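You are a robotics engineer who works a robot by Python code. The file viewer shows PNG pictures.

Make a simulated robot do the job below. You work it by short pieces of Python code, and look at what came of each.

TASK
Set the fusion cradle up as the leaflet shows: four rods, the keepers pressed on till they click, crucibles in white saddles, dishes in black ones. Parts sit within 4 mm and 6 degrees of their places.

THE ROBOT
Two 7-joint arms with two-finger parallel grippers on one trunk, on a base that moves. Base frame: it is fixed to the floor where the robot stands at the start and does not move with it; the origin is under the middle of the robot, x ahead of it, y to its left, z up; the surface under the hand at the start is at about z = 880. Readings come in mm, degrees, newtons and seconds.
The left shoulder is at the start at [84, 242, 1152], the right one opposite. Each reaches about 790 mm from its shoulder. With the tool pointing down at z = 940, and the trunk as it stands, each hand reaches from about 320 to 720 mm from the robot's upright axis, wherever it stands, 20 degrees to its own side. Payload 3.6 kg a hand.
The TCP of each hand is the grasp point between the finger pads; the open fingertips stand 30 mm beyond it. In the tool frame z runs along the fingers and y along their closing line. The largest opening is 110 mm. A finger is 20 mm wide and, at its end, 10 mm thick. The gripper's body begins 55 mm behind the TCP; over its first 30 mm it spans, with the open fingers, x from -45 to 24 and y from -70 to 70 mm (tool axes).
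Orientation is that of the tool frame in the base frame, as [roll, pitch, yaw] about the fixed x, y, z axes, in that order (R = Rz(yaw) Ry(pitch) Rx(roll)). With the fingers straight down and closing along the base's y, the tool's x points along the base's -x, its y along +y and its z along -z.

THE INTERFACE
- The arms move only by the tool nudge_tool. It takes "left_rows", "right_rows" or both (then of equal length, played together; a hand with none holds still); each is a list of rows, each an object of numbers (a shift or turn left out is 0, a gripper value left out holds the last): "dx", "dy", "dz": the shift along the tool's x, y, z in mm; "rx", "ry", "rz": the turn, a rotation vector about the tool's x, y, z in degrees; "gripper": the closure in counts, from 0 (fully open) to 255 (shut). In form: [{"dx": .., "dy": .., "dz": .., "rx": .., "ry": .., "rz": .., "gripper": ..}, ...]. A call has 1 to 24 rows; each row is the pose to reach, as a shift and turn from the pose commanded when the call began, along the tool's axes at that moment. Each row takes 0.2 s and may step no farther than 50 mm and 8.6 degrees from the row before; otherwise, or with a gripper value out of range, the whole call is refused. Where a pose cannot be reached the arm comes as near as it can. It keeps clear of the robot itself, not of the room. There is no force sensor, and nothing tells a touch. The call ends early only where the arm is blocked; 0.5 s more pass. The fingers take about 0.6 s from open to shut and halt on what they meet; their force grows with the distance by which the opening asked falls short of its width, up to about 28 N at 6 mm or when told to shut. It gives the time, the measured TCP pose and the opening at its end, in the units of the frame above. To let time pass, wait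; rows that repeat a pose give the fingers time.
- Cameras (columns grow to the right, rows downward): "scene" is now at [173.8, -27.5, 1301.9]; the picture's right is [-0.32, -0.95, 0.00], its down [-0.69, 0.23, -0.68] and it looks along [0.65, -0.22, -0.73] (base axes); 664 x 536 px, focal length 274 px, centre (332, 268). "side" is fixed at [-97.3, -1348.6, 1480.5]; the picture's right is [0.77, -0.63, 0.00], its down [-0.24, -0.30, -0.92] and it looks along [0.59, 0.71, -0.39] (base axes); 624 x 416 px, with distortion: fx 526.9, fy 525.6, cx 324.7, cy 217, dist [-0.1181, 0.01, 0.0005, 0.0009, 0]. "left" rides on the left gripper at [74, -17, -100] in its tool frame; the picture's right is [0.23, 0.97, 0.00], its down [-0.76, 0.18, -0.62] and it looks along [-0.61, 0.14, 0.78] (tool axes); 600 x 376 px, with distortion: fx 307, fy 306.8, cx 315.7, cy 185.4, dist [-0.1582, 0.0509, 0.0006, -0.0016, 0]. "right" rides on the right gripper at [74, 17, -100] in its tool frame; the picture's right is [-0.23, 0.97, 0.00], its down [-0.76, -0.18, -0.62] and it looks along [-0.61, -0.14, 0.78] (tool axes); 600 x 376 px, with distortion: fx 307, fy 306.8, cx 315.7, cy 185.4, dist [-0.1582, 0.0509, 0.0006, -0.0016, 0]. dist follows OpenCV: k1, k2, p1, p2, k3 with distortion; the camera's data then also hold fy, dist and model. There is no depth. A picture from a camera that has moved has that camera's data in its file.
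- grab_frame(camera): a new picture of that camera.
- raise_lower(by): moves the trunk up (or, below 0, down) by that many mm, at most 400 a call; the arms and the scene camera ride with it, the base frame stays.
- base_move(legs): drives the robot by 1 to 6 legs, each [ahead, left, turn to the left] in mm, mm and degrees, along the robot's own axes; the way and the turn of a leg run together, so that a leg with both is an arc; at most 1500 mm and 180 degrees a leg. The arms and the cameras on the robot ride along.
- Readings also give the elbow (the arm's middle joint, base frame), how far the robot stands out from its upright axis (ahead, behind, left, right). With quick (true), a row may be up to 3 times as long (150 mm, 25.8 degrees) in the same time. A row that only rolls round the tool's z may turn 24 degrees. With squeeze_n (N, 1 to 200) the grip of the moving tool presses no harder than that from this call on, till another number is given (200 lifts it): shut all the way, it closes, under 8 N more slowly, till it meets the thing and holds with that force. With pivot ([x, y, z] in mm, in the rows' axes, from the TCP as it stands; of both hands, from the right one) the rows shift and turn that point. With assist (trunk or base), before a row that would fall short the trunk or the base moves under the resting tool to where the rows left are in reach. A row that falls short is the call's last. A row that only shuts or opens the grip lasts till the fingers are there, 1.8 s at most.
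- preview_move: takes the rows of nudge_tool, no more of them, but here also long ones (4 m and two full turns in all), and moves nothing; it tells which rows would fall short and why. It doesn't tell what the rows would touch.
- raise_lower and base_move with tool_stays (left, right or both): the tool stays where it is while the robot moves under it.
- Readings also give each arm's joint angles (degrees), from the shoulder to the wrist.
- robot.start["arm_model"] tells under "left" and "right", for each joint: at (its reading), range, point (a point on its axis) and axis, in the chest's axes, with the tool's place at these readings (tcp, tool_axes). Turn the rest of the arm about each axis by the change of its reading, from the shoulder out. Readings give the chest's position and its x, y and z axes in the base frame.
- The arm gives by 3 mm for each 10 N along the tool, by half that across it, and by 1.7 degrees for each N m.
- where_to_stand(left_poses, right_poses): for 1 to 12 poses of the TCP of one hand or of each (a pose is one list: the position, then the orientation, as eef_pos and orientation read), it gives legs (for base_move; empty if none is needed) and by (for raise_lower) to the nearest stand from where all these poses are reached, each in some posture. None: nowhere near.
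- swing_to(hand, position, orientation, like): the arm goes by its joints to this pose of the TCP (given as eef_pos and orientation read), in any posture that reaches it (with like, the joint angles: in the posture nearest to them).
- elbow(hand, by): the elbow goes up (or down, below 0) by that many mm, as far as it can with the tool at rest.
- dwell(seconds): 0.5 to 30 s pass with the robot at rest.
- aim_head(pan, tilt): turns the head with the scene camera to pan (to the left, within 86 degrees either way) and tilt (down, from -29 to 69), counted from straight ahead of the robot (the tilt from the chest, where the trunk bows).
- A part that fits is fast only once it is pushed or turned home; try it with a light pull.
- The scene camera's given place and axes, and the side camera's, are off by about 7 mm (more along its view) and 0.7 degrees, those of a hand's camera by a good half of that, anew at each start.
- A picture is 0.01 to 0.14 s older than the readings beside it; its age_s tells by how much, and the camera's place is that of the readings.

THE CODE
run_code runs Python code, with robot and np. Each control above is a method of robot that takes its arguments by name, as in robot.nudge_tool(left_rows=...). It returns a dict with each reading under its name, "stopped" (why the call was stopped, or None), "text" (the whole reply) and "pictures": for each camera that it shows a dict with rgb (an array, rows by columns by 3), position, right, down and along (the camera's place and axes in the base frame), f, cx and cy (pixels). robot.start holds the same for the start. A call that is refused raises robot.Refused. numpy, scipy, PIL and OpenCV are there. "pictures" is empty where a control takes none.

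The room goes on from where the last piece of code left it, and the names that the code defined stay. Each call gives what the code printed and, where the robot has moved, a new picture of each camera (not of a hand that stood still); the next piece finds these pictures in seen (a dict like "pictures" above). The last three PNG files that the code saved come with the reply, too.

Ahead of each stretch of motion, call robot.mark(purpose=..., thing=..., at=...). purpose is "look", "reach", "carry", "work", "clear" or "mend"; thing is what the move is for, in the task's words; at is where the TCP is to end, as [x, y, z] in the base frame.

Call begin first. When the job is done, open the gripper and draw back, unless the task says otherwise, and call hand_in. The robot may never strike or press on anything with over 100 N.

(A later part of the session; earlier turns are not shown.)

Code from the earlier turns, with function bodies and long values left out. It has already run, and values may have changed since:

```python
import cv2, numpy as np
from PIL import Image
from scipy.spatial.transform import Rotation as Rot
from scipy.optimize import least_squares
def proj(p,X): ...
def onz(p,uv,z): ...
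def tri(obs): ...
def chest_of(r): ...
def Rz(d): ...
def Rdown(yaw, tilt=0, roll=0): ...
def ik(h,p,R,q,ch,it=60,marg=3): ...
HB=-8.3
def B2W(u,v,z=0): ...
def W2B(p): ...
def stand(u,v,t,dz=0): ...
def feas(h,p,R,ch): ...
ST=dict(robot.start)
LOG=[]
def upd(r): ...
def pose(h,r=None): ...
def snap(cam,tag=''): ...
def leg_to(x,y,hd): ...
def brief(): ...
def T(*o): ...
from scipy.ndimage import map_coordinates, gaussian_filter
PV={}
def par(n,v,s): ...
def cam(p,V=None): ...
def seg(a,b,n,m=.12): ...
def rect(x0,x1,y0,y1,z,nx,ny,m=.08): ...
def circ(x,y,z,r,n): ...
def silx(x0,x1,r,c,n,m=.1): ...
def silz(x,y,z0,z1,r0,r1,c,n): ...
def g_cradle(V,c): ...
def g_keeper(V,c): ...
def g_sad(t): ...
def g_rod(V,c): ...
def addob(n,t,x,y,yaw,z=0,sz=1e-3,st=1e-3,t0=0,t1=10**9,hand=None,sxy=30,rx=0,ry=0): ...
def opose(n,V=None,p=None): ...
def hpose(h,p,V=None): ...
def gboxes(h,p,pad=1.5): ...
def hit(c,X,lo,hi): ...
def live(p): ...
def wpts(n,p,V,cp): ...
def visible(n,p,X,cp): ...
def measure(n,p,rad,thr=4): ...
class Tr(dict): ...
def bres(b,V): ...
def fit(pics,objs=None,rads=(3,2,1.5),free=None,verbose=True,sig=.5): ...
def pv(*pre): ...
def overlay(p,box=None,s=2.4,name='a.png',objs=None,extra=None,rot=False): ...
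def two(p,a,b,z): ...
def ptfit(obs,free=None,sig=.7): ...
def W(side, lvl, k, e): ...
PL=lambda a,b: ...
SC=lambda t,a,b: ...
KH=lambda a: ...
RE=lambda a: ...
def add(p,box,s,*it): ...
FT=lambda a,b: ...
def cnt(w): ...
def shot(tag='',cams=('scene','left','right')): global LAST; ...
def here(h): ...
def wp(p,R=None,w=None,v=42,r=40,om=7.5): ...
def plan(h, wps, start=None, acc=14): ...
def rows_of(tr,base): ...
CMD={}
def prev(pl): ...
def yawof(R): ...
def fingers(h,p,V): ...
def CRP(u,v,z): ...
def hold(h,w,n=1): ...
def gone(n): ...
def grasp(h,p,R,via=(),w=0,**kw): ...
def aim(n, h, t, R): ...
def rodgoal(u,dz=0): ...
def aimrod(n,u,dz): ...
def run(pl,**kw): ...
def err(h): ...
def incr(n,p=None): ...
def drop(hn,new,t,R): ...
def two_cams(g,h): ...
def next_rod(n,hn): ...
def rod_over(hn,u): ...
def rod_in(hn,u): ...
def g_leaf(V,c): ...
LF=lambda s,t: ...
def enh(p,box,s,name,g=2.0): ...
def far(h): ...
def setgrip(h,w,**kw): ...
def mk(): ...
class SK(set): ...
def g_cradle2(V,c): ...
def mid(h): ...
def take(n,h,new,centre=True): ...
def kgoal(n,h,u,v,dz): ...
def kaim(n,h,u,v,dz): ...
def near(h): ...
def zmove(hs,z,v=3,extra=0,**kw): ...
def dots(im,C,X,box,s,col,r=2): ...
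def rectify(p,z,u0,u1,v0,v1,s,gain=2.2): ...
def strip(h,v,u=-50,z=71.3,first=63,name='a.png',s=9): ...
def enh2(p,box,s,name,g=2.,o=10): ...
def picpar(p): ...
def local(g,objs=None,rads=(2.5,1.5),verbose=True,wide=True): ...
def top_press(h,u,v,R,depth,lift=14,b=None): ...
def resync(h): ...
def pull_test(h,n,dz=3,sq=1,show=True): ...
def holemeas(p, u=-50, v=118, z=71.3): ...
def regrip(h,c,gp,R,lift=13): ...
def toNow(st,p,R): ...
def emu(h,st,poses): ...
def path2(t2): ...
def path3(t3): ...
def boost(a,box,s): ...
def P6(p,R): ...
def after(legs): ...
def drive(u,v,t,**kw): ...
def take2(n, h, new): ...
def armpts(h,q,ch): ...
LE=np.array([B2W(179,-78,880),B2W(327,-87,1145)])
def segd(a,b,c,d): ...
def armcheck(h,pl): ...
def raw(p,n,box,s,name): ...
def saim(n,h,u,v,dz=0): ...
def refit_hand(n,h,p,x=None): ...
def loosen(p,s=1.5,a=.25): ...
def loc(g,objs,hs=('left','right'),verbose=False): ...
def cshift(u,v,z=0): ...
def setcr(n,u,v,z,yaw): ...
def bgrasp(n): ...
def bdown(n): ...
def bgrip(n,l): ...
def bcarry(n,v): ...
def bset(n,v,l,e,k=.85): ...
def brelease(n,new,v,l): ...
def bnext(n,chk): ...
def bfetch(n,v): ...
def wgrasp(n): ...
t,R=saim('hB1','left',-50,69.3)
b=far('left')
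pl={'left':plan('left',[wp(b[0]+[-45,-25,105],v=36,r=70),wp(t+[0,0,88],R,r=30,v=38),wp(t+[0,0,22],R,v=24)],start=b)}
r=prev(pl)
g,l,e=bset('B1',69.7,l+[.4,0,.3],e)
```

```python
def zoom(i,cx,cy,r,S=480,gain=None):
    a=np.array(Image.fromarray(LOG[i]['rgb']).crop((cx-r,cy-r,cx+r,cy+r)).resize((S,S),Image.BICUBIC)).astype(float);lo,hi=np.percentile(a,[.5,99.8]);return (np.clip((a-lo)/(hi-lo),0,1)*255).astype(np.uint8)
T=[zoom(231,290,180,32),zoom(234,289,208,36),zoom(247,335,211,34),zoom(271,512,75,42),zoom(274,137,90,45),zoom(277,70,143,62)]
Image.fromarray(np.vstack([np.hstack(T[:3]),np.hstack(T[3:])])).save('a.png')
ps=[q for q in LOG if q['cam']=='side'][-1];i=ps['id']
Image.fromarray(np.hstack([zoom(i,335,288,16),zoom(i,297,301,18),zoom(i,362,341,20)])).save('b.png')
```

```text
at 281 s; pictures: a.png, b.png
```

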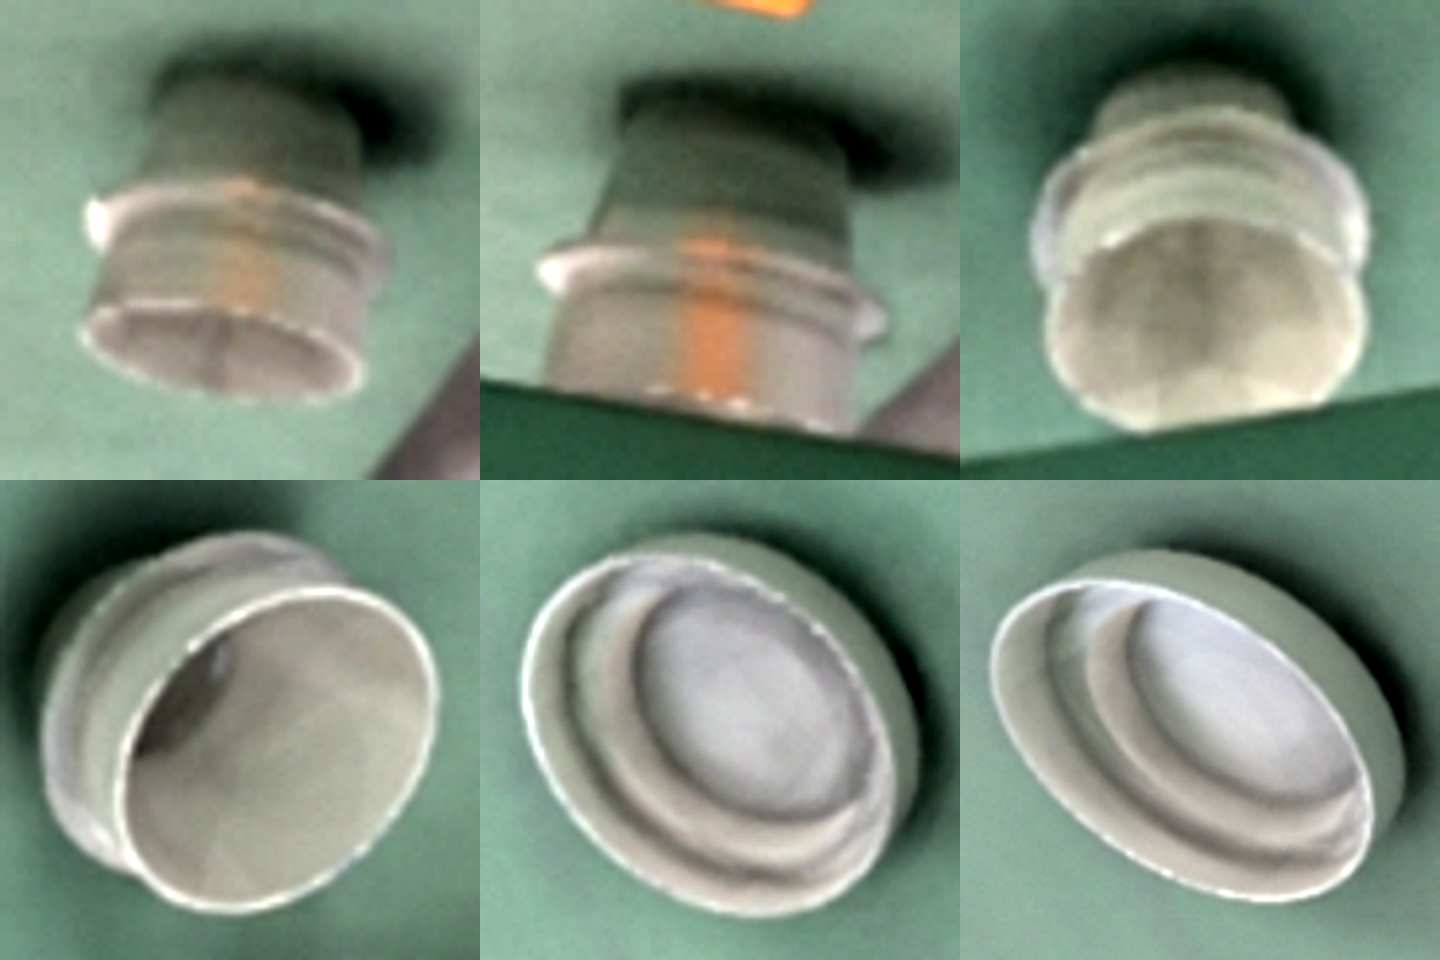

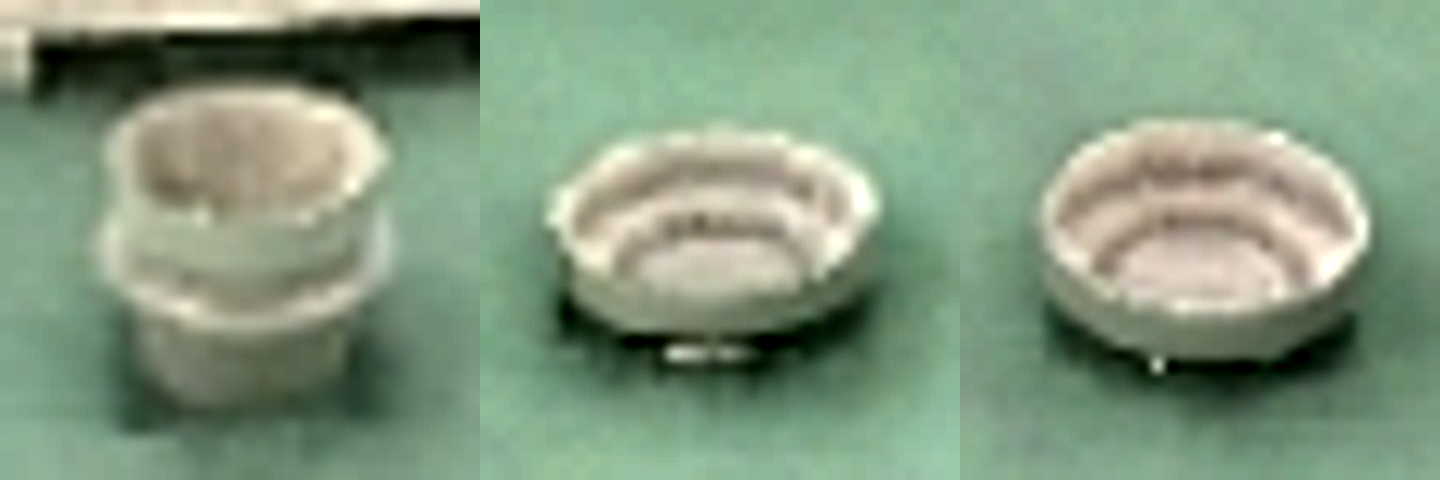

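```python
def ridge(p,X,T,rad):
    C=cam(p);U=proj(C,X);U2=proj(C,X+T*.2);t=U2-U;t/=np.linalg.norm(t,axis=1)[:,None];N=np.c_[-t[:,1],t[:,0]]
    if '_g' not in p: p['_g']=p['rgb'].astype(float).mean(-1)
    s=np.arange(-rad-2,rad+2.01,.25);Q=U[:,None]+s[None,:,None]*N[:,None];H,W=p['_g'].shape
    pr=np.mean([map_coordinates(p['_g'],[(Q+d*t[:,None])[...,1],(Q+d*t[:,None])[...,0]],order=1,mode='nearest') for d in(-1,0,1)],0)
    sc_=pr[:,8:-8]-np.maximum(pr[:,2:-14],pr[:,14:-2])*.5-np.minimum(pr[:,2:-14],pr[:,14:-2])*.5;j=sc_.argmax(1);k=np.arange(len(X))
    ok=(sc_[k,j]>4)&(j>0)&(j<sc_.shape[1]-1)&(U[:,0]>2)&(U[:,0]<W-3)&(U[:,1]>2)&(U[:,1]<H-3)
    return U+s[8:-8][j][:,None]*N,N,ok
def ringfit(pics,x0,fix=(),rads=(6,4,2.5,1.5),verbose=True):
    x=np.array(x0,float);a=np.arange(48)*np.pi/24;T=np.c_[-np.sin(a),np.cos(a),0*a];P=lambda x:np.c_[x[0]+x[3]*np.cos(a),x[1]+x[3]*np.sin(a),0*a+x[2]+PV['zt']]
    for rad in rads:
        M=[(cam(p),)+ridge(p,P(x),T,rad if p['cam'] not in('scene','side') else min(rad,3)) for p in pics]
        f=lambda y:np.concatenate([(((proj(C,P(y))-U)*N).sum(1))[ok] for C,U,N,ok in M]+[[100*(y[i]-x0[i]) for i in fix]])
        r=least_squares(f,x,loss='cauchy',f_scale=max(.3,rad*.2));x=r.x
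    if verbose: print(x.round(2),'bench',W2B([x[0],x[1],0])[:2].round(1),[(p['id'],int(m[3].sum()),round(float(np.median(abs(((proj(m[0],P(x))-m[1])*m[2]).sum(1))[m[3]])),2) if m[3].any() else None) for p,m in zip(pics,M)])
    return x
print('C1',tri([(cam(LOG[247]),(336,223)),(cam(LOG[289]),(330,101))]) if False else '',[onz(cam(LOG[i]),u,922).round(1) for i,u in[(247,(336,223)),(289,(330,101)),(260,(575,381))]])
print('C2',[onz(cam(LOG[i]),u,922).round(1) for i,u in[(271,(519,81)),(268,(504,72)),(294,(174,156)),(260,(364,277))]])
print('D3',[onz(cam(LOG[i]),u,897).round(1) for i,u in[(274,(134,93)),(277,(66,147))]])
print('D2',[onz(cam(LOG[i]),u,897).round(1) for i,u in[(289,(238,116)),(260,(600,456))]])
print('D1',[onz(cam(LOG[i]),u,897).round(1) for i,u in[(260,(55,370)),(242,(58,367))]]);print([(i,LOG[i]['cam'],LOG[i]['tag']) for i in(287,288,289,290)])
```

```text
C1  [array([ 552.5, -588.4,  922. ]), array([ 548.7, -590.3,  922. ]), array([ 544.6, -587. ,  922. ])]
C2 [array([ 814.2, -326.4,  922. ]), array([ 814.9, -325. ,  922. ]), array([ 820. , -323.5,  922. ]), array([ 808.9, -330.1,  922. ])]
D3 [array([ 470.6, -760.2,  897. ]), array([ 472.7, -758.3,  897. ])]
D2 [array([ 463.3, -564.3,  897. ]), array([ 459.9, -563. ,  897. ])]
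D1 [array([679.8, 207.4, 897. ]), array([685.1, 206.7, 897. ])]
[(287, 'scene', 'whites'), (288, 'left', 'whites'), (289, 'right', 'whites'), (290, 'scene', 'stand B2')]
at 281 s; pictures: none, as the robot has not moved
```

```python
L=lambda *i:[LOG[k] for k in i]
xC2=ringfit(L(268,271,260,242,210-210+227,228),[817,-329,37,18.5])
xC1=ringfit(L(247,289,260,287,227,293),[549,-592,37,18.5])
xD3=ringfit(L(274,277,227,230),[471,-759,17,27])
xD2=ringfit(L(289,244,247,260,227,293),[462,-564,17,27])
xD1=ringfit(L(260,242,287,245),[683,207,xD2[2],xD2[3]],fix=(2,))
def ringshow(items,name='a.png',S=400):
    T=[];a=np.arange(24)*np.pi/12
    for i,x,rings in items:
        C=cam(LOG[i]);c=proj(C,np.array([[x[0],x[1],PV['zt']+x[2]*.6]]))[0];r=int(C['f']*36/np.linalg.norm(C['position']-[x[0],x[1],900])*1.15)+2;cx,cy=int(c[0]),int(c[1]);im=zoom(i,cx,cy,r,S).copy();s=S/(2*r)
        for z,rr in[(x[2],x[3])]+rings:
            for u in proj(C,np.c_[x[0]+rr*np.cos(a),x[1]+rr*np.sin(a),0*a+z+PV['zt']]): cv2.circle(im,(int((u[0]-cx+r+.5)*s),int((u[1]-cy+r+.5)*s)),2,(255,0,0),-1)
        T.append(im)
    while len(T)%3: T.append(T[0]*0)
    Image.fromarray(np.vstack([np.hstack(T[k:k+3]) for k in range(0,len(T),3)])).save(name)
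ringshow([(271,xC2,[]),(247,xC1,[]),(289,xC1,[]),(274,xD3,[]),(277,xD3,[]),(289,xD2,[])])
```

```text
[ 817.17 -330.     34.7    19.02] bench [181.8 -19. ] [(268, 48, 0.3), (271, 48, 0.2), (260, 48, 0.24), (242, 48, 0.23), (227, 44, 0.23), (228, 38, 0.27)]
[ 547.12 -593.22   35.1    18.88] bench [ -47.4 -318.4] [(247, 38, 0.22), (289, 48, 0.31), (260, 44, 0.2), (287, 48, 0.05), (227, 48, 0.2), (293, 48, 0.04)]
[ 468.87 -761.28   14.7    24.42] bench [-100.6 -496. ] [(274, 48, 0.02), (277, 48, 0.02), (227, 47, 0.24), (230, 48, 0.25)]
[ 461.63 -566.27   14.67   24.35] bench [-135.9 -304.1] [(289, 41, 0.27), (244, 47, 0.26), (247, 34, 0.24), (260, 45, 0.04), (227, 48, 0.22), (293, 32, 0.23)]
[687.01 210.2   14.67  24.22] bench [-25.  496.8] [(260, 35, 0.24), (242, 48, 0.23), (287, 48, 0.24), (245, 48, 0.25)]
at 281 s; pictures: a.png
```

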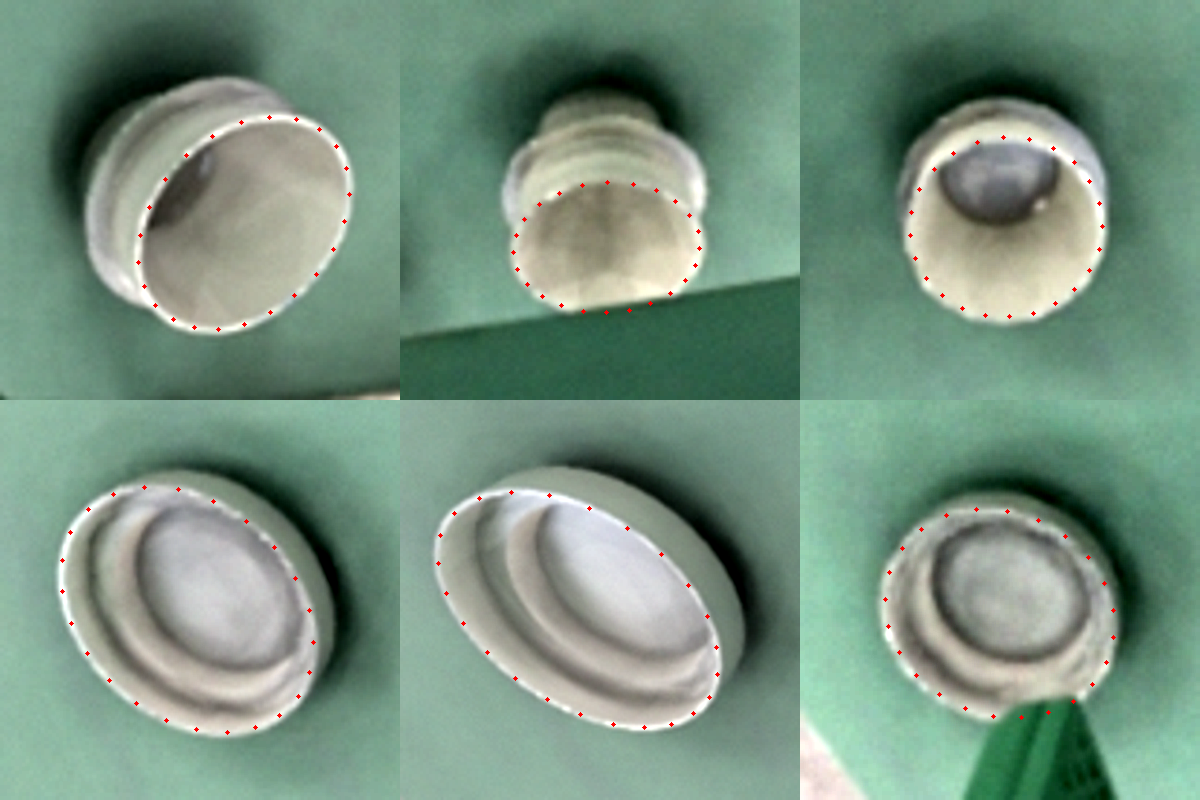

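```python
p0=onz(cam(LOG[231]),(288,194.5),PV['zt']+35);xC3=ringfit(L(231),[p0[0],p0[1],35,19],fix=(2,3),rads=(3,2,1.5))
xC3b=ringfit(L(231),[p0[0],p0[1],35,19],fix=(2,),rads=(3,2,1.5))
def elev(i,x,s=9):
    C=cam(LOG[i]);d=np.array([x[0],x[1],0])-C['position'];d[2]=0;d/=np.linalg.norm(d);t=np.array([d[1],-d[0],0])
    yy,xx=np.mgrid[44*s:-8*s:-1,-30*s:30*s]/s;X=np.array([x[0],x[1],PV['zt']])+xx[...,None]*t+yy[...,None]*np.array([0,0,1.]);U=proj(C,X.reshape(-1,3)).reshape(*xx.shape,2).astype(np.float32)
    a=cv2.remap(LOG[i]['rgb'],U[...,0],U[...,1],cv2.INTER_CUBIC).astype(float);lo,hi=np.percentile(a,[.5,99.8]);a=(np.clip((a-lo)/(hi-lo),0,1)*255).astype(np.uint8).copy()
    for z in range(0,41,5):
        for r in range(-25,26,5): cv2.circle(a,((r+30)*s,(44-z)*s),1 if (r%10 or z%10) else 2,(255,0,0),-1)
    return a
Image.fromarray(np.vstack([np.hstack([elev(231,xC3),elev(234,xC3)]),np.hstack([elev(247,xC1),elev(277,xD3)])])).save('a.png')
ringshow([(231,xC3,[(21,22),(0,13.5)]),(234,xC3,[(21,22),(0,13.5)]),(247,xC1,[(21,22),(0,13.5)]),(271,xC2,[(21,22),(0,13.5)]),(274,xD3,[(6,24.5),(1,17)]),(277,xD3,[(6,24.5),(1,17)])],name='b.png')
```

```text
[1026.48 -610.27   35.     19.  ] bench [ 429.4 -266.1] [(231, 43, 0.21)]
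[1026.31 -610.34   35.     18.85] bench [ 429.2 -266.2] [(231, 43, 0.25)]
at 281 s; pictures: a.png, b.png
```

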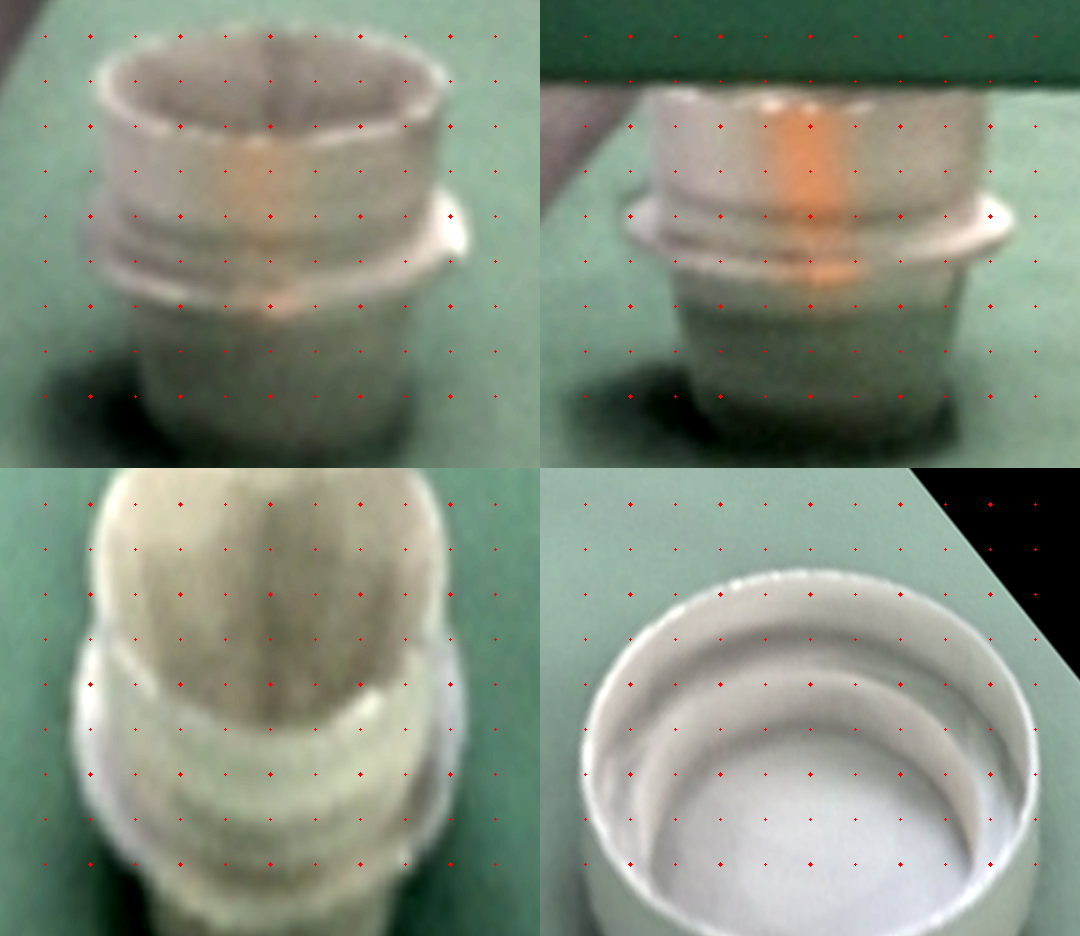

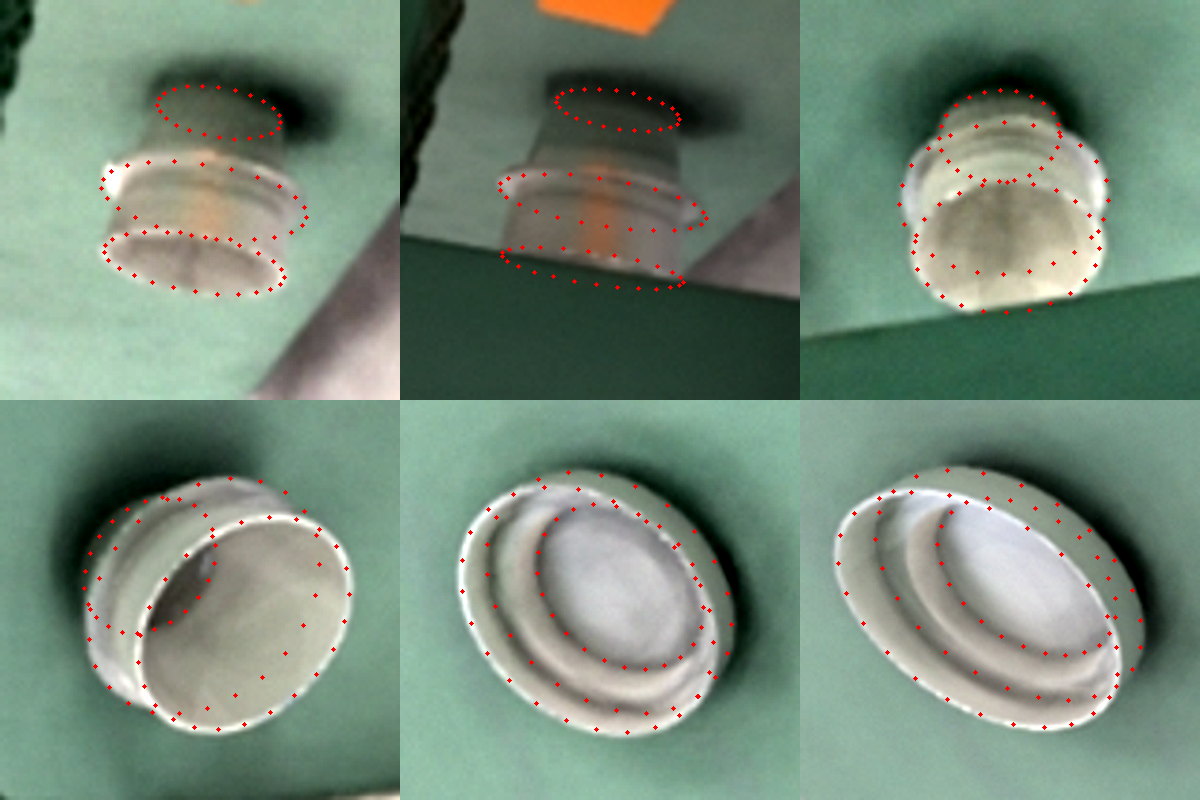

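```python
def tri2(obs):
    f=lambda X:np.concatenate([proj(cam(LOG[i]),X[None])[0]-u for i,u in obs]);r=least_squares(f,B2W(320,-90,1050));return r.x,np.round(r.fun,1)
def cz(i,cx,cy,r=14,S=280):
    im=zoom(i,cx,cy,r,S).copy();s=S/(2*r)
    for k in range(-r+2,r,4): cv2.putText(im,str(cx+k),(int((k+r+.5)*s)-12,10),0,.3,(255,0,0),1);cv2.putText(im,str(cy+k),(0,int((k+r+.5)*s)+3),0,.3,(255,0,0),1)
    for k in range(-r+2,r,4):
        for m in range(-r+2,r,4): cv2.circle(im,(int((k+r+.5)*s),int((m+r+.5)*s)),1,(255,0,0),-1)
    return im
TL=B2W(327,-87,1145);ids=[287,203,227,308,[q for q in LOG if q['cam']=='side'][-1]['id']]
Us=[np.round(proj(cam(LOG[i]),TL[None])[0]).astype(int) for i in ids];print(Us)
row=np.hstack([cz(i,*u) for i,u in zip(ids,Us)])
ch=stand(-409.5,-15.4,-59.9);ims=[]
for i,q in[(230,[102,80,-99,45,150,-86,-45]),(233,[87,70,-90,36,151,-80,-50])]:
    S,E,Wr,p,R=armpts('left',q,ch);C=cam(LOG[i]);im=np.array(Image.fromarray(LOG[i]['rgb']).crop((150,130,350,270)).resize((700,490),Image.BICUBIC))
    for X in[E+(Wr-E)*s for s in(0,.25,.5,.75,1)]+[Wr+(p-Wr)*.35]:
        d=X-C['position'];d/=np.linalg.norm(d);a1=np.cross(d,[0,0,1.]);a1/=np.linalg.norm(a1);a2=np.cross(d,a1);aa=np.linspace(0,6.28,30)
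        for u in proj(C,X+40*(np.outer(np.cos(aa),a1)+np.outer(np.sin(aa),a2))): cv2.circle(im,(int((u[0]-149.5)*3.5),int((u[1]-129.5)*3.5)),1,(255,0,0),-1)
    ims.append(im)
Image.fromarray(np.vstack([row,np.hstack(ims)])).save('a.png');print(ST['trunk travel left (down, up)'])
print('gusset foot',W2B(onz(cam(LOG[231]),(214,101),883.3)).round(),W2B(onz(cam(LOG[234]),(176,122),883.3)).round(),'plate corner',W2B(onz(cam(LOG[231]),(228,17),883.3)).round())
```

```text
[array([400, 143]), array([437, 173]), array([318, 176]), array([421, 139]), array([406, 135])]
[-266.0, 497.0]
gusset foot [ 356. -172.  883.] [ 355. -171.  883.] plate corner [370. -88. 883.]
at 281 s; pictures: a.png
```

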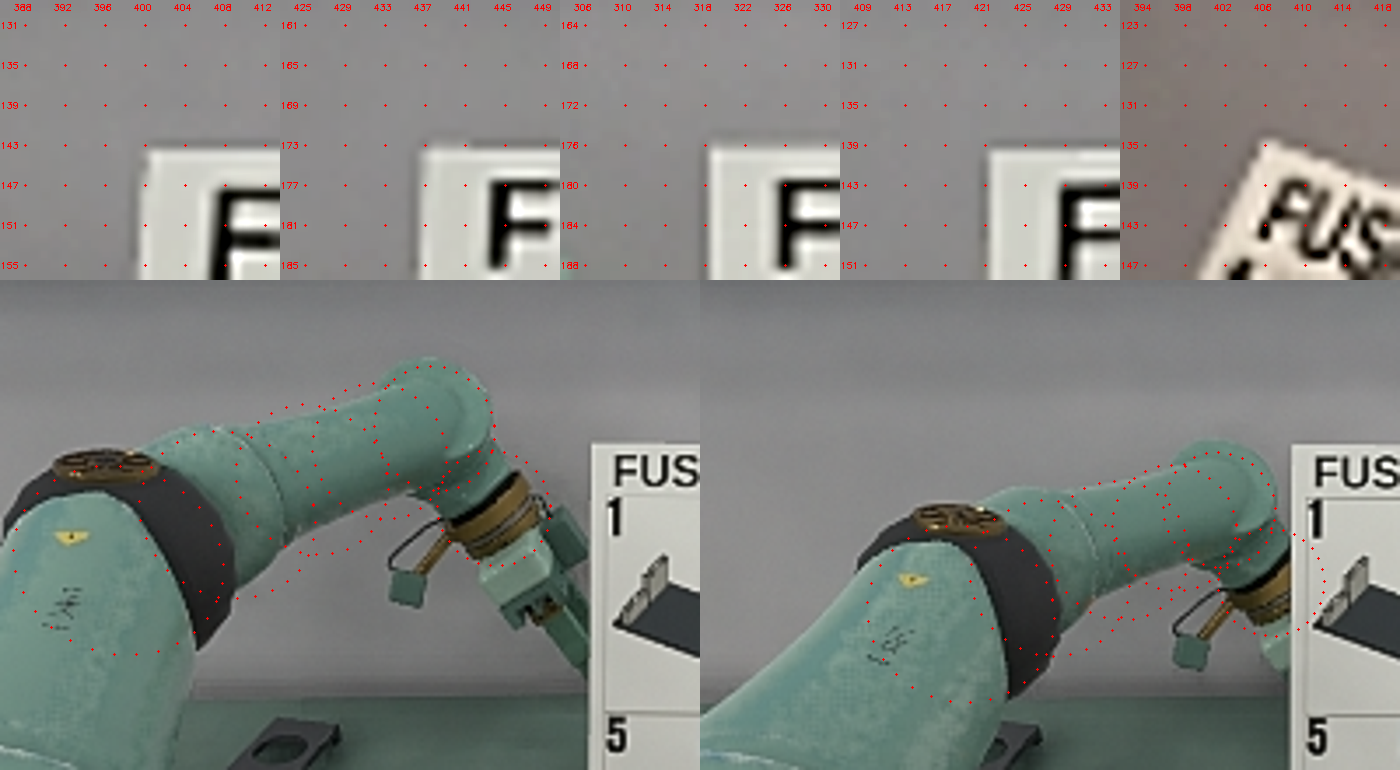

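```python
ch=chest_of(ST);S,E,Wr,p,R=armpts('left',ST['left_joint angles'],ch);L1=np.linalg.norm(E-S);L2=np.linalg.norm(Wr-E);L3=np.linalg.norm(p-Wr);print(L1,L2,L3)
c3=np.array([xC3[0],xC3[1],PV['zt']])
TRc=B2W(303,-508,1145);BLc=LE[0];TLc=LE[1];ex=(TRc-TLc);ey=(TLc-BLc)
def leafd(X):
    a=np.clip((X-BLc)@ex/(ex@ex),0,1);b=np.clip((X-BLc)@ey/(ey@ey),0,1);return np.linalg.norm(X-(BLc+a[:,None]*ex+b[:,None]*ey),axis=1)
def c3pose(psi,tau,d=19,low=23,flip=False):
    yw=HB-90+psi;z=low+31*np.cos(np.radians(tau))+10*np.sin(np.radians(tau))
    return c3-d*(Rz(yw)@[1,0,0])+[0,0,z],(Rdown(yw+180,-tau) if flip else Rdown(yw,tau))
def clear(q,ch):
    S,E,Wr,p,R=armpts('left',q,ch);s=np.linspace(0,1,41);X=E+(Wr-E)*s[:,None];r=np.interp(s,[0,.15,.3,.8,.9,1],[50,42,36,31,38,43])
    Y=Wr+(p-Wr)*s[:25,None];return (leafd(X)-r).min(),(leafd(Y)-45).min(),W2B(E),W2B(Wr)
res=[]
for st in[(-407,v,t) for v in(-60,-20,20,60) for t in(-60,-72)]:
    chh=stand(*st)
    for psi in(5,10,15,20,25):
        for tau in(60,68,76,84):
            p,R=c3pose(psi,tau,flip=True)
            for seed in([87,70,-90,36,151,-70,130],):
                q,e=ik('left',p,R,seed,chh)
                if e<1: c=clear(q,chh);res.append((round(c[0]),round(c[1]),st,psi,tau,q.round().astype(int).tolist(),c[2].round().tolist(),c[3].round().tolist()))
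res.sort(key=lambda r:-r[0])
for r in [r for r in res if r[5][3]>=25][:25]: print(r)
```

```text
313.316497611015 289.48004715050524 189.93169830189342
(44, 86, (-407, 60, -72), 15, 76, [29, 65, -13, 45, 161, -44, 101], [134.0, 74.0, 1032.0], [377.0, -70.0, 967.0])
(44, 100, (-407, 60, -72), 15, 84, [30, 58, -1, 39, 161, -51, 94], [123.0, 57.0, 1006.0], [375.0, -65.0, 936.0])
(44, 84, (-407, 60, -72), 20, 84, [22, 59, 1, 49, 161, -38, 92], [118.0, 78.0, 1000.0], [358.0, -71.0, 937.0])
(42, 86, (-407, 20, -60), 15, 76, [54, 57, -38, 41, 161, -46, 101], [131.0, 68.0, 1034.0], [377.0, -70.0, 967.0])
(42, 84, (-407, 20, -60), 20, 84, [44, 53, -22, 45, 160, -40, 91], [116.0, 73.0, 1002.0], [358.0, -71.0, 936.0])
(42, 84, (-407, 60, -60), 20, 84, [53, 48, -29, 37, 161, -40, 89], [117.0, 73.0, 1009.0], [358.0, -71.0, 936.0])
(42, 71, (-407, 60, -72), 20, 76, [22, 67, -10, 54, 160, -32, 100], [133.0, 92.0, 1033.0], [360.0, -75.0, 966.0])
(41, 86, (-407, 20, -72), 15, 76, [14, 66, 2, 50, 161, -46, 102], [129.0, 67.0, 1030.0], [377.0, -70.0, 967.0])
(40, 86, (-407, -20, -60), 15, 76, [44, 61, -30, 46, 161, -47, 102], [128.0, 63.0, 1031.0], [377.0, -70.0, 967.0])
(40, 71, (-407, 20, -60), 20, 76, [50, 60, -40, 50, 160, -33, 100], [131.0, 89.0, 1034.0], [360.0, -75.0, 967.0])
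(40, 100, (-407, 20, -72), 15, 84, [18, 59, 9, 44, 161, -53, 96], [118.0, 50.0, 1002.0], [375.0, -65.0, 936.0])
(40, 84, (-407, 20, -72), 20, 84, [11, 59, 12, 53, 161, -41, 93], [112.0, 69.0, 997.0], [358.0, -71.0, 936.0])
(40, 71, (-407, 60, -60), 20, 76, [59, 55, -47, 43, 161, -32, 99], [132.0, 89.0, 1036.0], [360.0, -75.0, 967.0])
(40, 101, (-407, 60, -72), 10, 76, [39, 63, -16, 33, 161, -58, 103], [136.0, 46.0, 1035.0], [394.0, -66.0, 967.0])
(39, 84, (-407, -20, -60), 20, 84, [35, 56, -14, 50, 161, -41, 93], [111.0, 67.0, 999.0], [358.0, -71.0, 936.0])
(39, 100, (-407, 20, -60), 15, 84, [51, 50, -23, 33, 161, -53, 94], [120.0, 49.0, 1011.0], [375.0, -65.0, 936.0])
(39, 86, (-407, 60, -60), 15, 76, [63, 51, -45, 31, 161, -47, 100], [130.0, 63.0, 1039.0], [376.0, -70.0, 967.0])
(39, 69, (-407, 60, -72), 25, 84, [17, 59, 3, 56, 161, -27, 88], [115.0, 92.0, 996.0], [342.0, -78.0, 936.0])
(38, 100, (-407, -20, -60), 15, 84, [41, 54, -15, 40, 161, -54, 96], [117.0, 46.0, 1005.0], [375.0, -65.0, 936.0])
(38, 71, (-407, -20, -60), 20, 76, [39, 64, -30, 54, 161, -35, 100], [126.0, 82.0, 1033.0], [360.0, -75.0, 967.0])
(38, 69, (-407, 20, -60), 25, 84, [39, 54, -21, 52, 161, -28, 88], [113.0, 89.0, 997.0], [342.0, -78.0, 936.0])
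(38, 71, (-407, 20, -72), 20, 76, [7, 67, 5, 57, 161, -34, 100], [127.0, 83.0, 1033.0], [360.0, -75.0, 966.0])
(38, 69, (-407, 60, -60), 25, 84, [48, 50, -29, 46, 161, -27, 86], [115.0, 91.0, 1001.0], [341.0, -78.0, 936.0])
(37, 102, (-407, 20, -72), 10, 76, [25, 65, -3, 39, 161, -60, 104], [133.0, 42.0, 1031.0], [394.0, -66.0, 967.0])
(37, 73, (-407, 60, -72), 15, 68, [36, 72, -30, 48, 161, -40, 109], [146.0, 79.0, 1065.0], [379.0, -78.0, 995.0])
at 281 s; pictures: none, as the robot has not moved
```

```python
res=[]
for st in[(-409,v,t) for v in(-20,20,60,100) for t in(-60,-66)]:
    chh=stand(*st)
    for psi in(8,12,16,20):
        for tau in(56,60,64,68):
            p,R=c3pose(psi,tau,flip=True)
            q,e=ik('left',p,R,[87,70,-90,36,151,-70,130],chh)
            if e<1: c=clear(q,chh);res.append((round(c[0]),round(c[1]),st,psi,tau,q.round().astype(int).tolist(),c[2].round().tolist(),c[3].round().tolist()))
res.sort(key=lambda r:-r[0])
for tau in(56,60,64,68):
    for r in [r for r in res if r[5][3]>=28 and r[4]==tau][:7]: print(r)
print(robot.preview_move(left_rows=[{'dz':-5}]))
```

```text
(17, 66, (-409, 20, -66), 12, 56, [75, 72, -79, 44, 161, -49, 121], [152.0, 52.0, 1104.0], [393.0, -93.0, 1035.0])
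(16, 66, (-409, 60, -66), 12, 56, [80, 64, -83, 36, 161, -50, 122], [150.0, 51.0, 1100.0], [393.0, -93.0, 1035.0])
(16, 56, (-409, 60, -66), 16, 56, [81, 67, -85, 44, 156, -41, 126], [152.0, 67.0, 1105.0], [381.0, -96.0, 1035.0])
(15, 66, (-409, 20, -60), 12, 56, [82, 60, -83, 37, 159, -51, 122], [147.0, 47.0, 1098.0], [392.0, -93.0, 1035.0])
(15, 77, (-409, 20, -66), 8, 56, [73, 68, -72, 36, 161, -59, 119], [151.0, 34.0, 1095.0], [405.0, -91.0, 1035.0])
(14, 66, (-409, -20, -60), 12, 56, [79, 67, -82, 44, 161, -50, 120], [148.0, 45.0, 1103.0], [393.0, -93.0, 1035.0])
(14, 77, (-409, -20, -66), 8, 56, [64, 74, -62, 42, 161, -59, 119], [150.0, 31.0, 1096.0], [405.0, -91.0, 1035.0])
(24, 71, (-409, 20, -66), 12, 60, [65, 71, -65, 44, 161, -48, 117], [149.0, 57.0, 1091.0], [391.0, -87.0, 1022.0])
(24, 71, (-409, 60, -66), 12, 60, [74, 64, -73, 36, 161, -49, 117], [148.0, 57.0, 1088.0], [391.0, -87.0, 1022.0])
(23, 60, (-409, 60, -66), 16, 60, [76, 68, -80, 45, 161, -39, 119], [151.0, 73.0, 1097.0], [379.0, -90.0, 1023.0])
(22, 71, (-409, 20, -60), 12, 60, [77, 60, -76, 37, 161, -50, 117], [145.0, 52.0, 1088.0], [391.0, -87.0, 1022.0])
(22, 82, (-409, 20, -66), 8, 60, [66, 67, -61, 35, 161, -59, 116], [148.0, 37.0, 1083.0], [404.0, -84.0, 1022.0])
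(22, 60, (-409, 20, -66), 16, 60, [68, 74, -72, 51, 161, -39, 118], [150.0, 70.0, 1100.0], [379.0, -90.0, 1023.0])
(21, 71, (-409, -20, -60), 12, 60, [71, 67, -71, 44, 161, -50, 117], [145.0, 50.0, 1089.0], [391.0, -87.0, 1022.0])
(30, 76, (-409, 20, -66), 12, 64, [56, 70, -52, 44, 161, -49, 113], [146.0, 60.0, 1076.0], [390.0, -80.0, 1009.0])
(30, 76, (-409, 60, -66), 12, 64, [67, 64, -62, 36, 161, -49, 113], [146.0, 60.0, 1075.0], [390.0, -80.0, 1009.0])
(30, 65, (-409, 60, -66), 16, 64, [67, 67, -67, 45, 161, -38, 114], [148.0, 78.0, 1082.0], [377.0, -84.0, 1009.0])
(29, 65, (-409, 20, -66), 16, 64, [55, 73, -56, 51, 161, -39, 113], [146.0, 75.0, 1083.0], [377.0, -84.0, 1009.0])
(28, 76, (-409, 20, -60), 12, 64, [71, 60, -66, 37, 161, -50, 113], [142.0, 55.0, 1075.0], [390.0, -80.0, 1009.0])
(28, 65, (-409, 20, -60), 16, 64, [71, 64, -72, 45, 161, -40, 114], [144.0, 73.0, 1081.0], [377.0, -84.0, 1009.0])
(28, 65, (-409, 100, -66), 16, 64, [74, 60, -72, 35, 161, -40, 114], [143.0, 73.0, 1079.0], [377.0, -84.0, 1009.0])
(36, 70, (-409, 60, -66), 16, 68, [59, 66, -54, 44, 161, -39, 109], [144.0, 80.0, 1066.0], [375.0, -79.0, 995.0])
(35, 82, (-409, 20, -66), 12, 68, [50, 68, -41, 43, 161, -50, 109], [142.0, 61.0, 1061.0], [389.0, -75.0, 995.0])
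(35, 70, (-409, 20, -66), 16, 68, [46, 71, -42, 50, 161, -39, 109], [142.0, 77.0, 1066.0], [376.0, -79.0, 995.0])
(35, 82, (-409, 60, -66), 12, 68, [61, 62, -51, 35, 161, -49, 109], [142.0, 61.0, 1062.0], [389.0, -75.0, 995.0])
(34, 70, (-409, 20, -60), 16, 68, [64, 62, -60, 44, 161, -40, 109], [140.0, 75.0, 1065.0], [376.0, -79.0, 995.0])
(34, 70, (-409, 100, -66), 16, 68, [68, 59, -62, 35, 161, -40, 109], [140.0, 75.0, 1066.0], [376.0, -79.0, 995.0])
(33, 82, (-409, 20, -60), 12, 68, [66, 58, -56, 36, 161, -51, 109], [139.0, 55.0, 1061.0], [389.0, -75.0, 995.0])
{'stopped': None, 'text': 'every row is in reach', 'every row is in reach': '', 'pictures': {}}
at 281 s; pictures: scene, side
```

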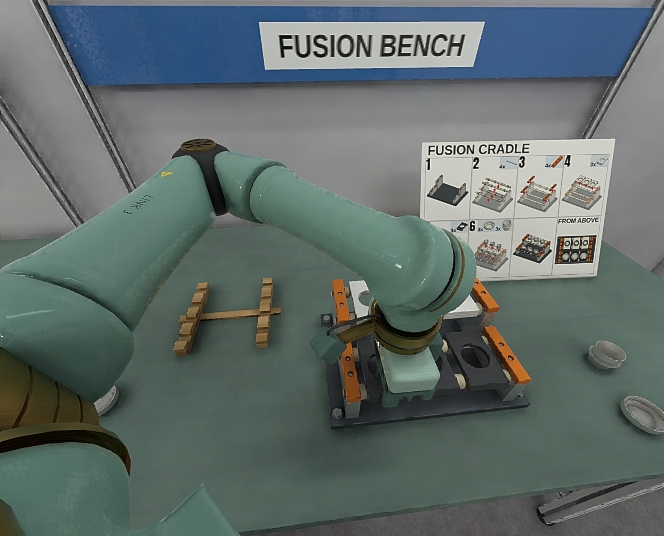

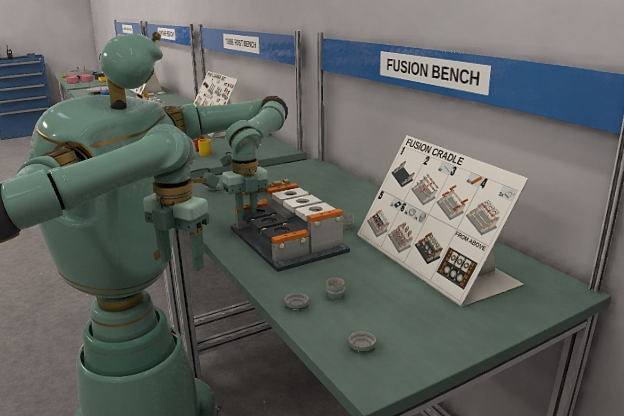

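```python
VS={'C1':xC1.copy(),'C2':xC2.copy(),'C3':xC3.copy(),'D1':xD1.copy(),'D2':xD2.copy(),'D3':xD3.copy()}
for k,x in VS.items(): x[2:]=(35,18.95) if k[0]=='C' else(14.7,24.4)
def vpos(n): return np.array([VS[n][0],VS[n][1],PV['zt']])
GZ={'C':55.5,'D':39.3};GW={'C':58,'D':68}
brelease('B1','BL',69.5,l)
Rc=Rdown(-55);gc=vpos('C2')+[0,0,GZ['C']]
robot.mark(purpose='reach',thing='crucible',at=gc.tolist())
b=far('left');pl={'left':plan('left',[wp(b[0]+[0,0,78],v=32,r=30),wp(B2W(130,0,1045),Rdown(-62),r=45,w=56),wp(gc+[0,0,60],Rc,w=60)],start=b)};r=prev(pl);assert 'every row' in r['text'];armcheck('left',pl)
run(pl);g=shot('c2 pre');loc(g,['BL','BM','BR'],['left'],True);[incr(n) for n in('BL','BM','BR')];err('left')
x=ringfit([g['left']],VS['C2'],fix=(2,3),rads=(5,3,2,1.5));print(x-VS['C2']);ringshow([(g['left']['id'],x,[(20,21.5)])]);overlay(g['scene'],box=(320,260,560,440),s=5,name='b.png',objs=['BL'])
```

```text
rows {'left': 12} | every row is in reach
[(384, 313, -79, 0), (393, 321, -78, 0), (404, 331, -76, 0), (396, 316, -53, 0), (367, 281, -15, 0), (332, 246, 22, 0), (297, 211, 60, 0), (261, 176, 98, 0), (223, 138, 134, 0), (189, 107, 161, 0), (169, 89, 175, 0), (161, 82, 181, 0)]
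353 scene cr:139/0.26 R1:20/0.20 R2:18/0.34 R3:19/0.51 R4:18/0.42 KL:64/0.22 KR3:64/0.11 KRH:64/0.15 KLH:63/0.15 WM:74/0.14 WL:79/0.19 WR:77/0.11 BR:72/0.20 BM:62/0.29 BL:64/0.27
354 left cr:16/0.11 KRH:8/0.85 WR:19/0.15 Fleft:46/0.36
BL in cradle u,v,z [-51.04  70.59  52.55] rx,ry,yaw [-1.52  0.26 -0.01]
BM in cradle u,v,z [-50.22   0.06  51.65] rx,ry,yaw [ 0.48 -0.32  0.94]
BR in cradle u,v,z [-49.7  -71.15  52.02] rx,ry,yaw [ 0.91 -0.41  0.32]
left at [ 817.3 -330.1  998.2] yaw -55.23 err [ 0.13 -0.13  2.33][-0.28 -0.05 -0.23] vs TC [-0.87 -1.08  2.03][-0.28 -0.05 -0.23] read-cam [-0.3 -0.9 -0.4] w 59.0 q [108, 32, -96, 69, 132, -110, 69] chest z 1150.0 t 284.8
[ 816.99 -330.26   35.     18.95] bench [181.7 -19.2] [(354, 46, 0.25)]
[-1.75207749e-01 -2.62729052e-01  1.07339202e-04  1.16377335e-03]
at 285 s; pictures: scene, left, side, a.png, b.png
```

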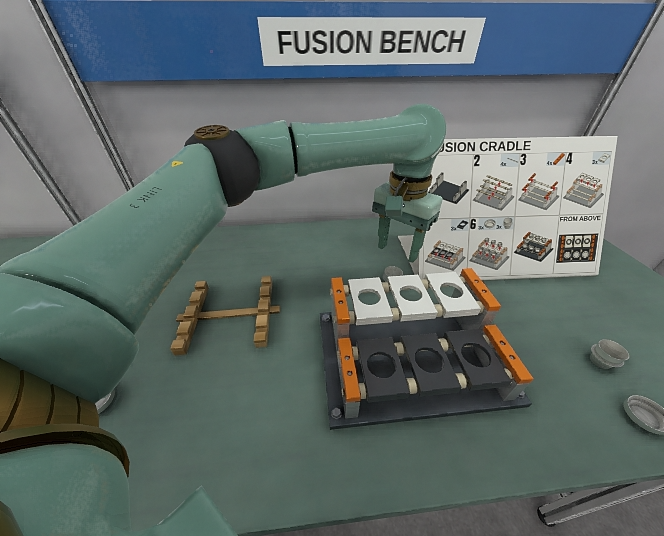

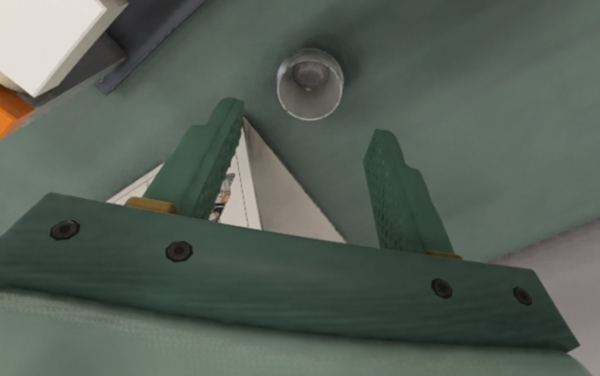

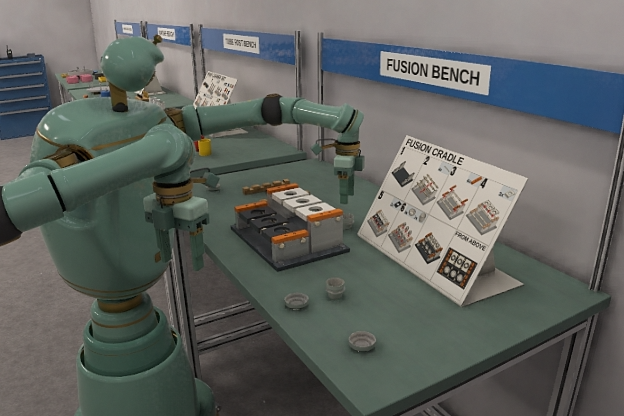

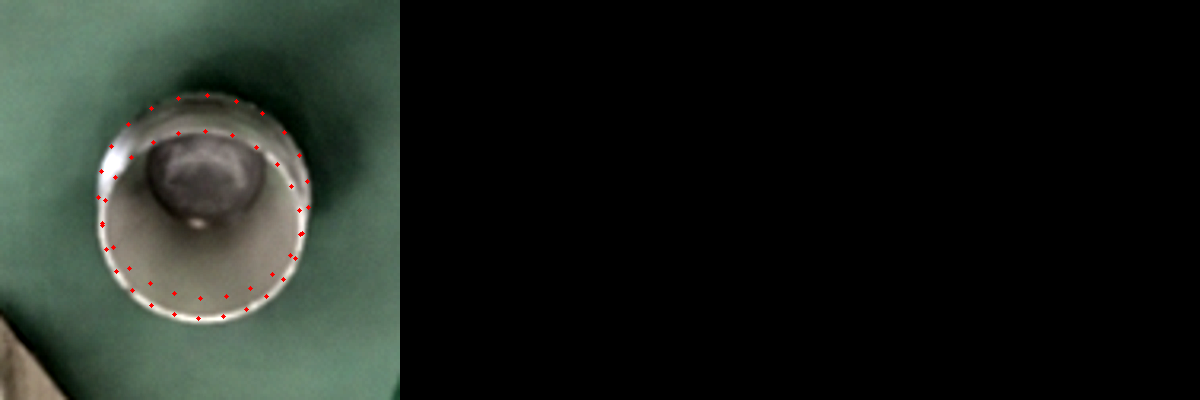

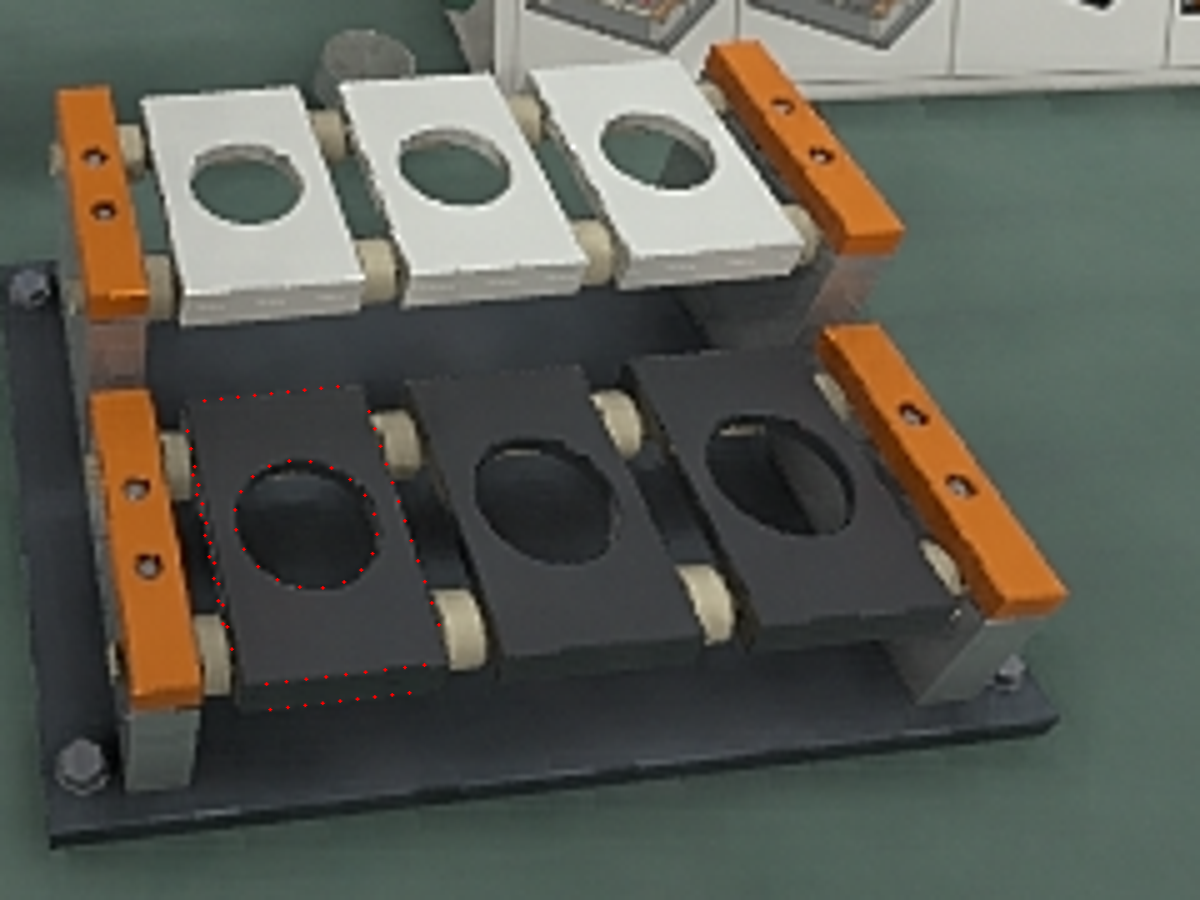

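```python
def ring_hand(p,h,n,x0,tilt=False,rads=(4,2.5,1.5),R0=None):
    # rim centre (and lean) of vessel n in the tool frame of hand h
    tp,tR=hpose(h,p);r=VS[n][3];a=np.arange(48)*np.pi/24;C=cam(p);R0=tR.T if R0 is None else R0
    def P(x):
        Q=tR@Rot.from_rotvec(np.radians([x[3],x[4],0])).as_matrix()@R0;return tp+tR@x[:3]+r*np.c_[np.cos(a),np.sin(a),0*a]@Q.T,np.c_[-np.sin(a),np.cos(a),0*a]@Q.T
    x0=np.r_[x0,0,0];x=x0.copy()
    for rad in rads:
        U,N,ok=ridge(p,*P(x),rad);f=lambda y:np.r_[((proj(C,P(y)[0])-U)*N).sum(1)[ok],(y[3:])*(.1 if tilt else 50),(y[:3]-x0[:3])*.05]
        x=least_squares(f,x,loss='cauchy',f_scale=max(.3,rad*.2)).x
    res=abs(((proj(C,P(x)[0])-U)*N).sum(1))[ok];print(n,'rim in tool',x.round(2),'n',ok.sum(),'res %.2f'%np.median(res));return x,P(x)[0]
def rim_guess(h,n):
    tp,tR=here(h);return tR.T@(vpos(n)+[0,0,VS[n][2]]-tp)
def vdown_plan(h,n,R):
    gp=vpos(n)+[0,0,GZ[n[0]]];return plan(h,[wp(gp+[0,0,22],R,v=25),wp(gp,R,w=GW[n[0]]-4,v=14)],start=mid(h))
VS['C2'][:2]=x[:2]
run({'left':vdown_plan('left','C2',Rc)})
g=shot('c2 at');err('left');x0=rim_guess('left','C2');print(x0.round(2));x,X=ring_hand(g['left'],'left','C2',x0,rads=(7,4,2.5,1.5));overlay(g['left'],box=(180,40,440,260),s=4,objs=['Fleft'],extra=X)
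```

```text
left at [ 817.4 -329.7  935.1] yaw -54.69 err [ 0.4   0.54 -0.72][ 0.43 -0.09  0.31] vs TC [-0.48 -0.78  0.14][ 0.15 -0.14  0.09] read-cam [-1.  -1.8 -0.7] w 54.4 q [101, 32, -96, 69, 125, -103, 67] chest z 1150.0 t 286.4
[-0.31 -0.75 19.77]
C2 rim in tool [-0.36  0.37 18.38  0.    0.  ] n 43 res 0.01
at 286 s; pictures: scene, left, side, a.png
```

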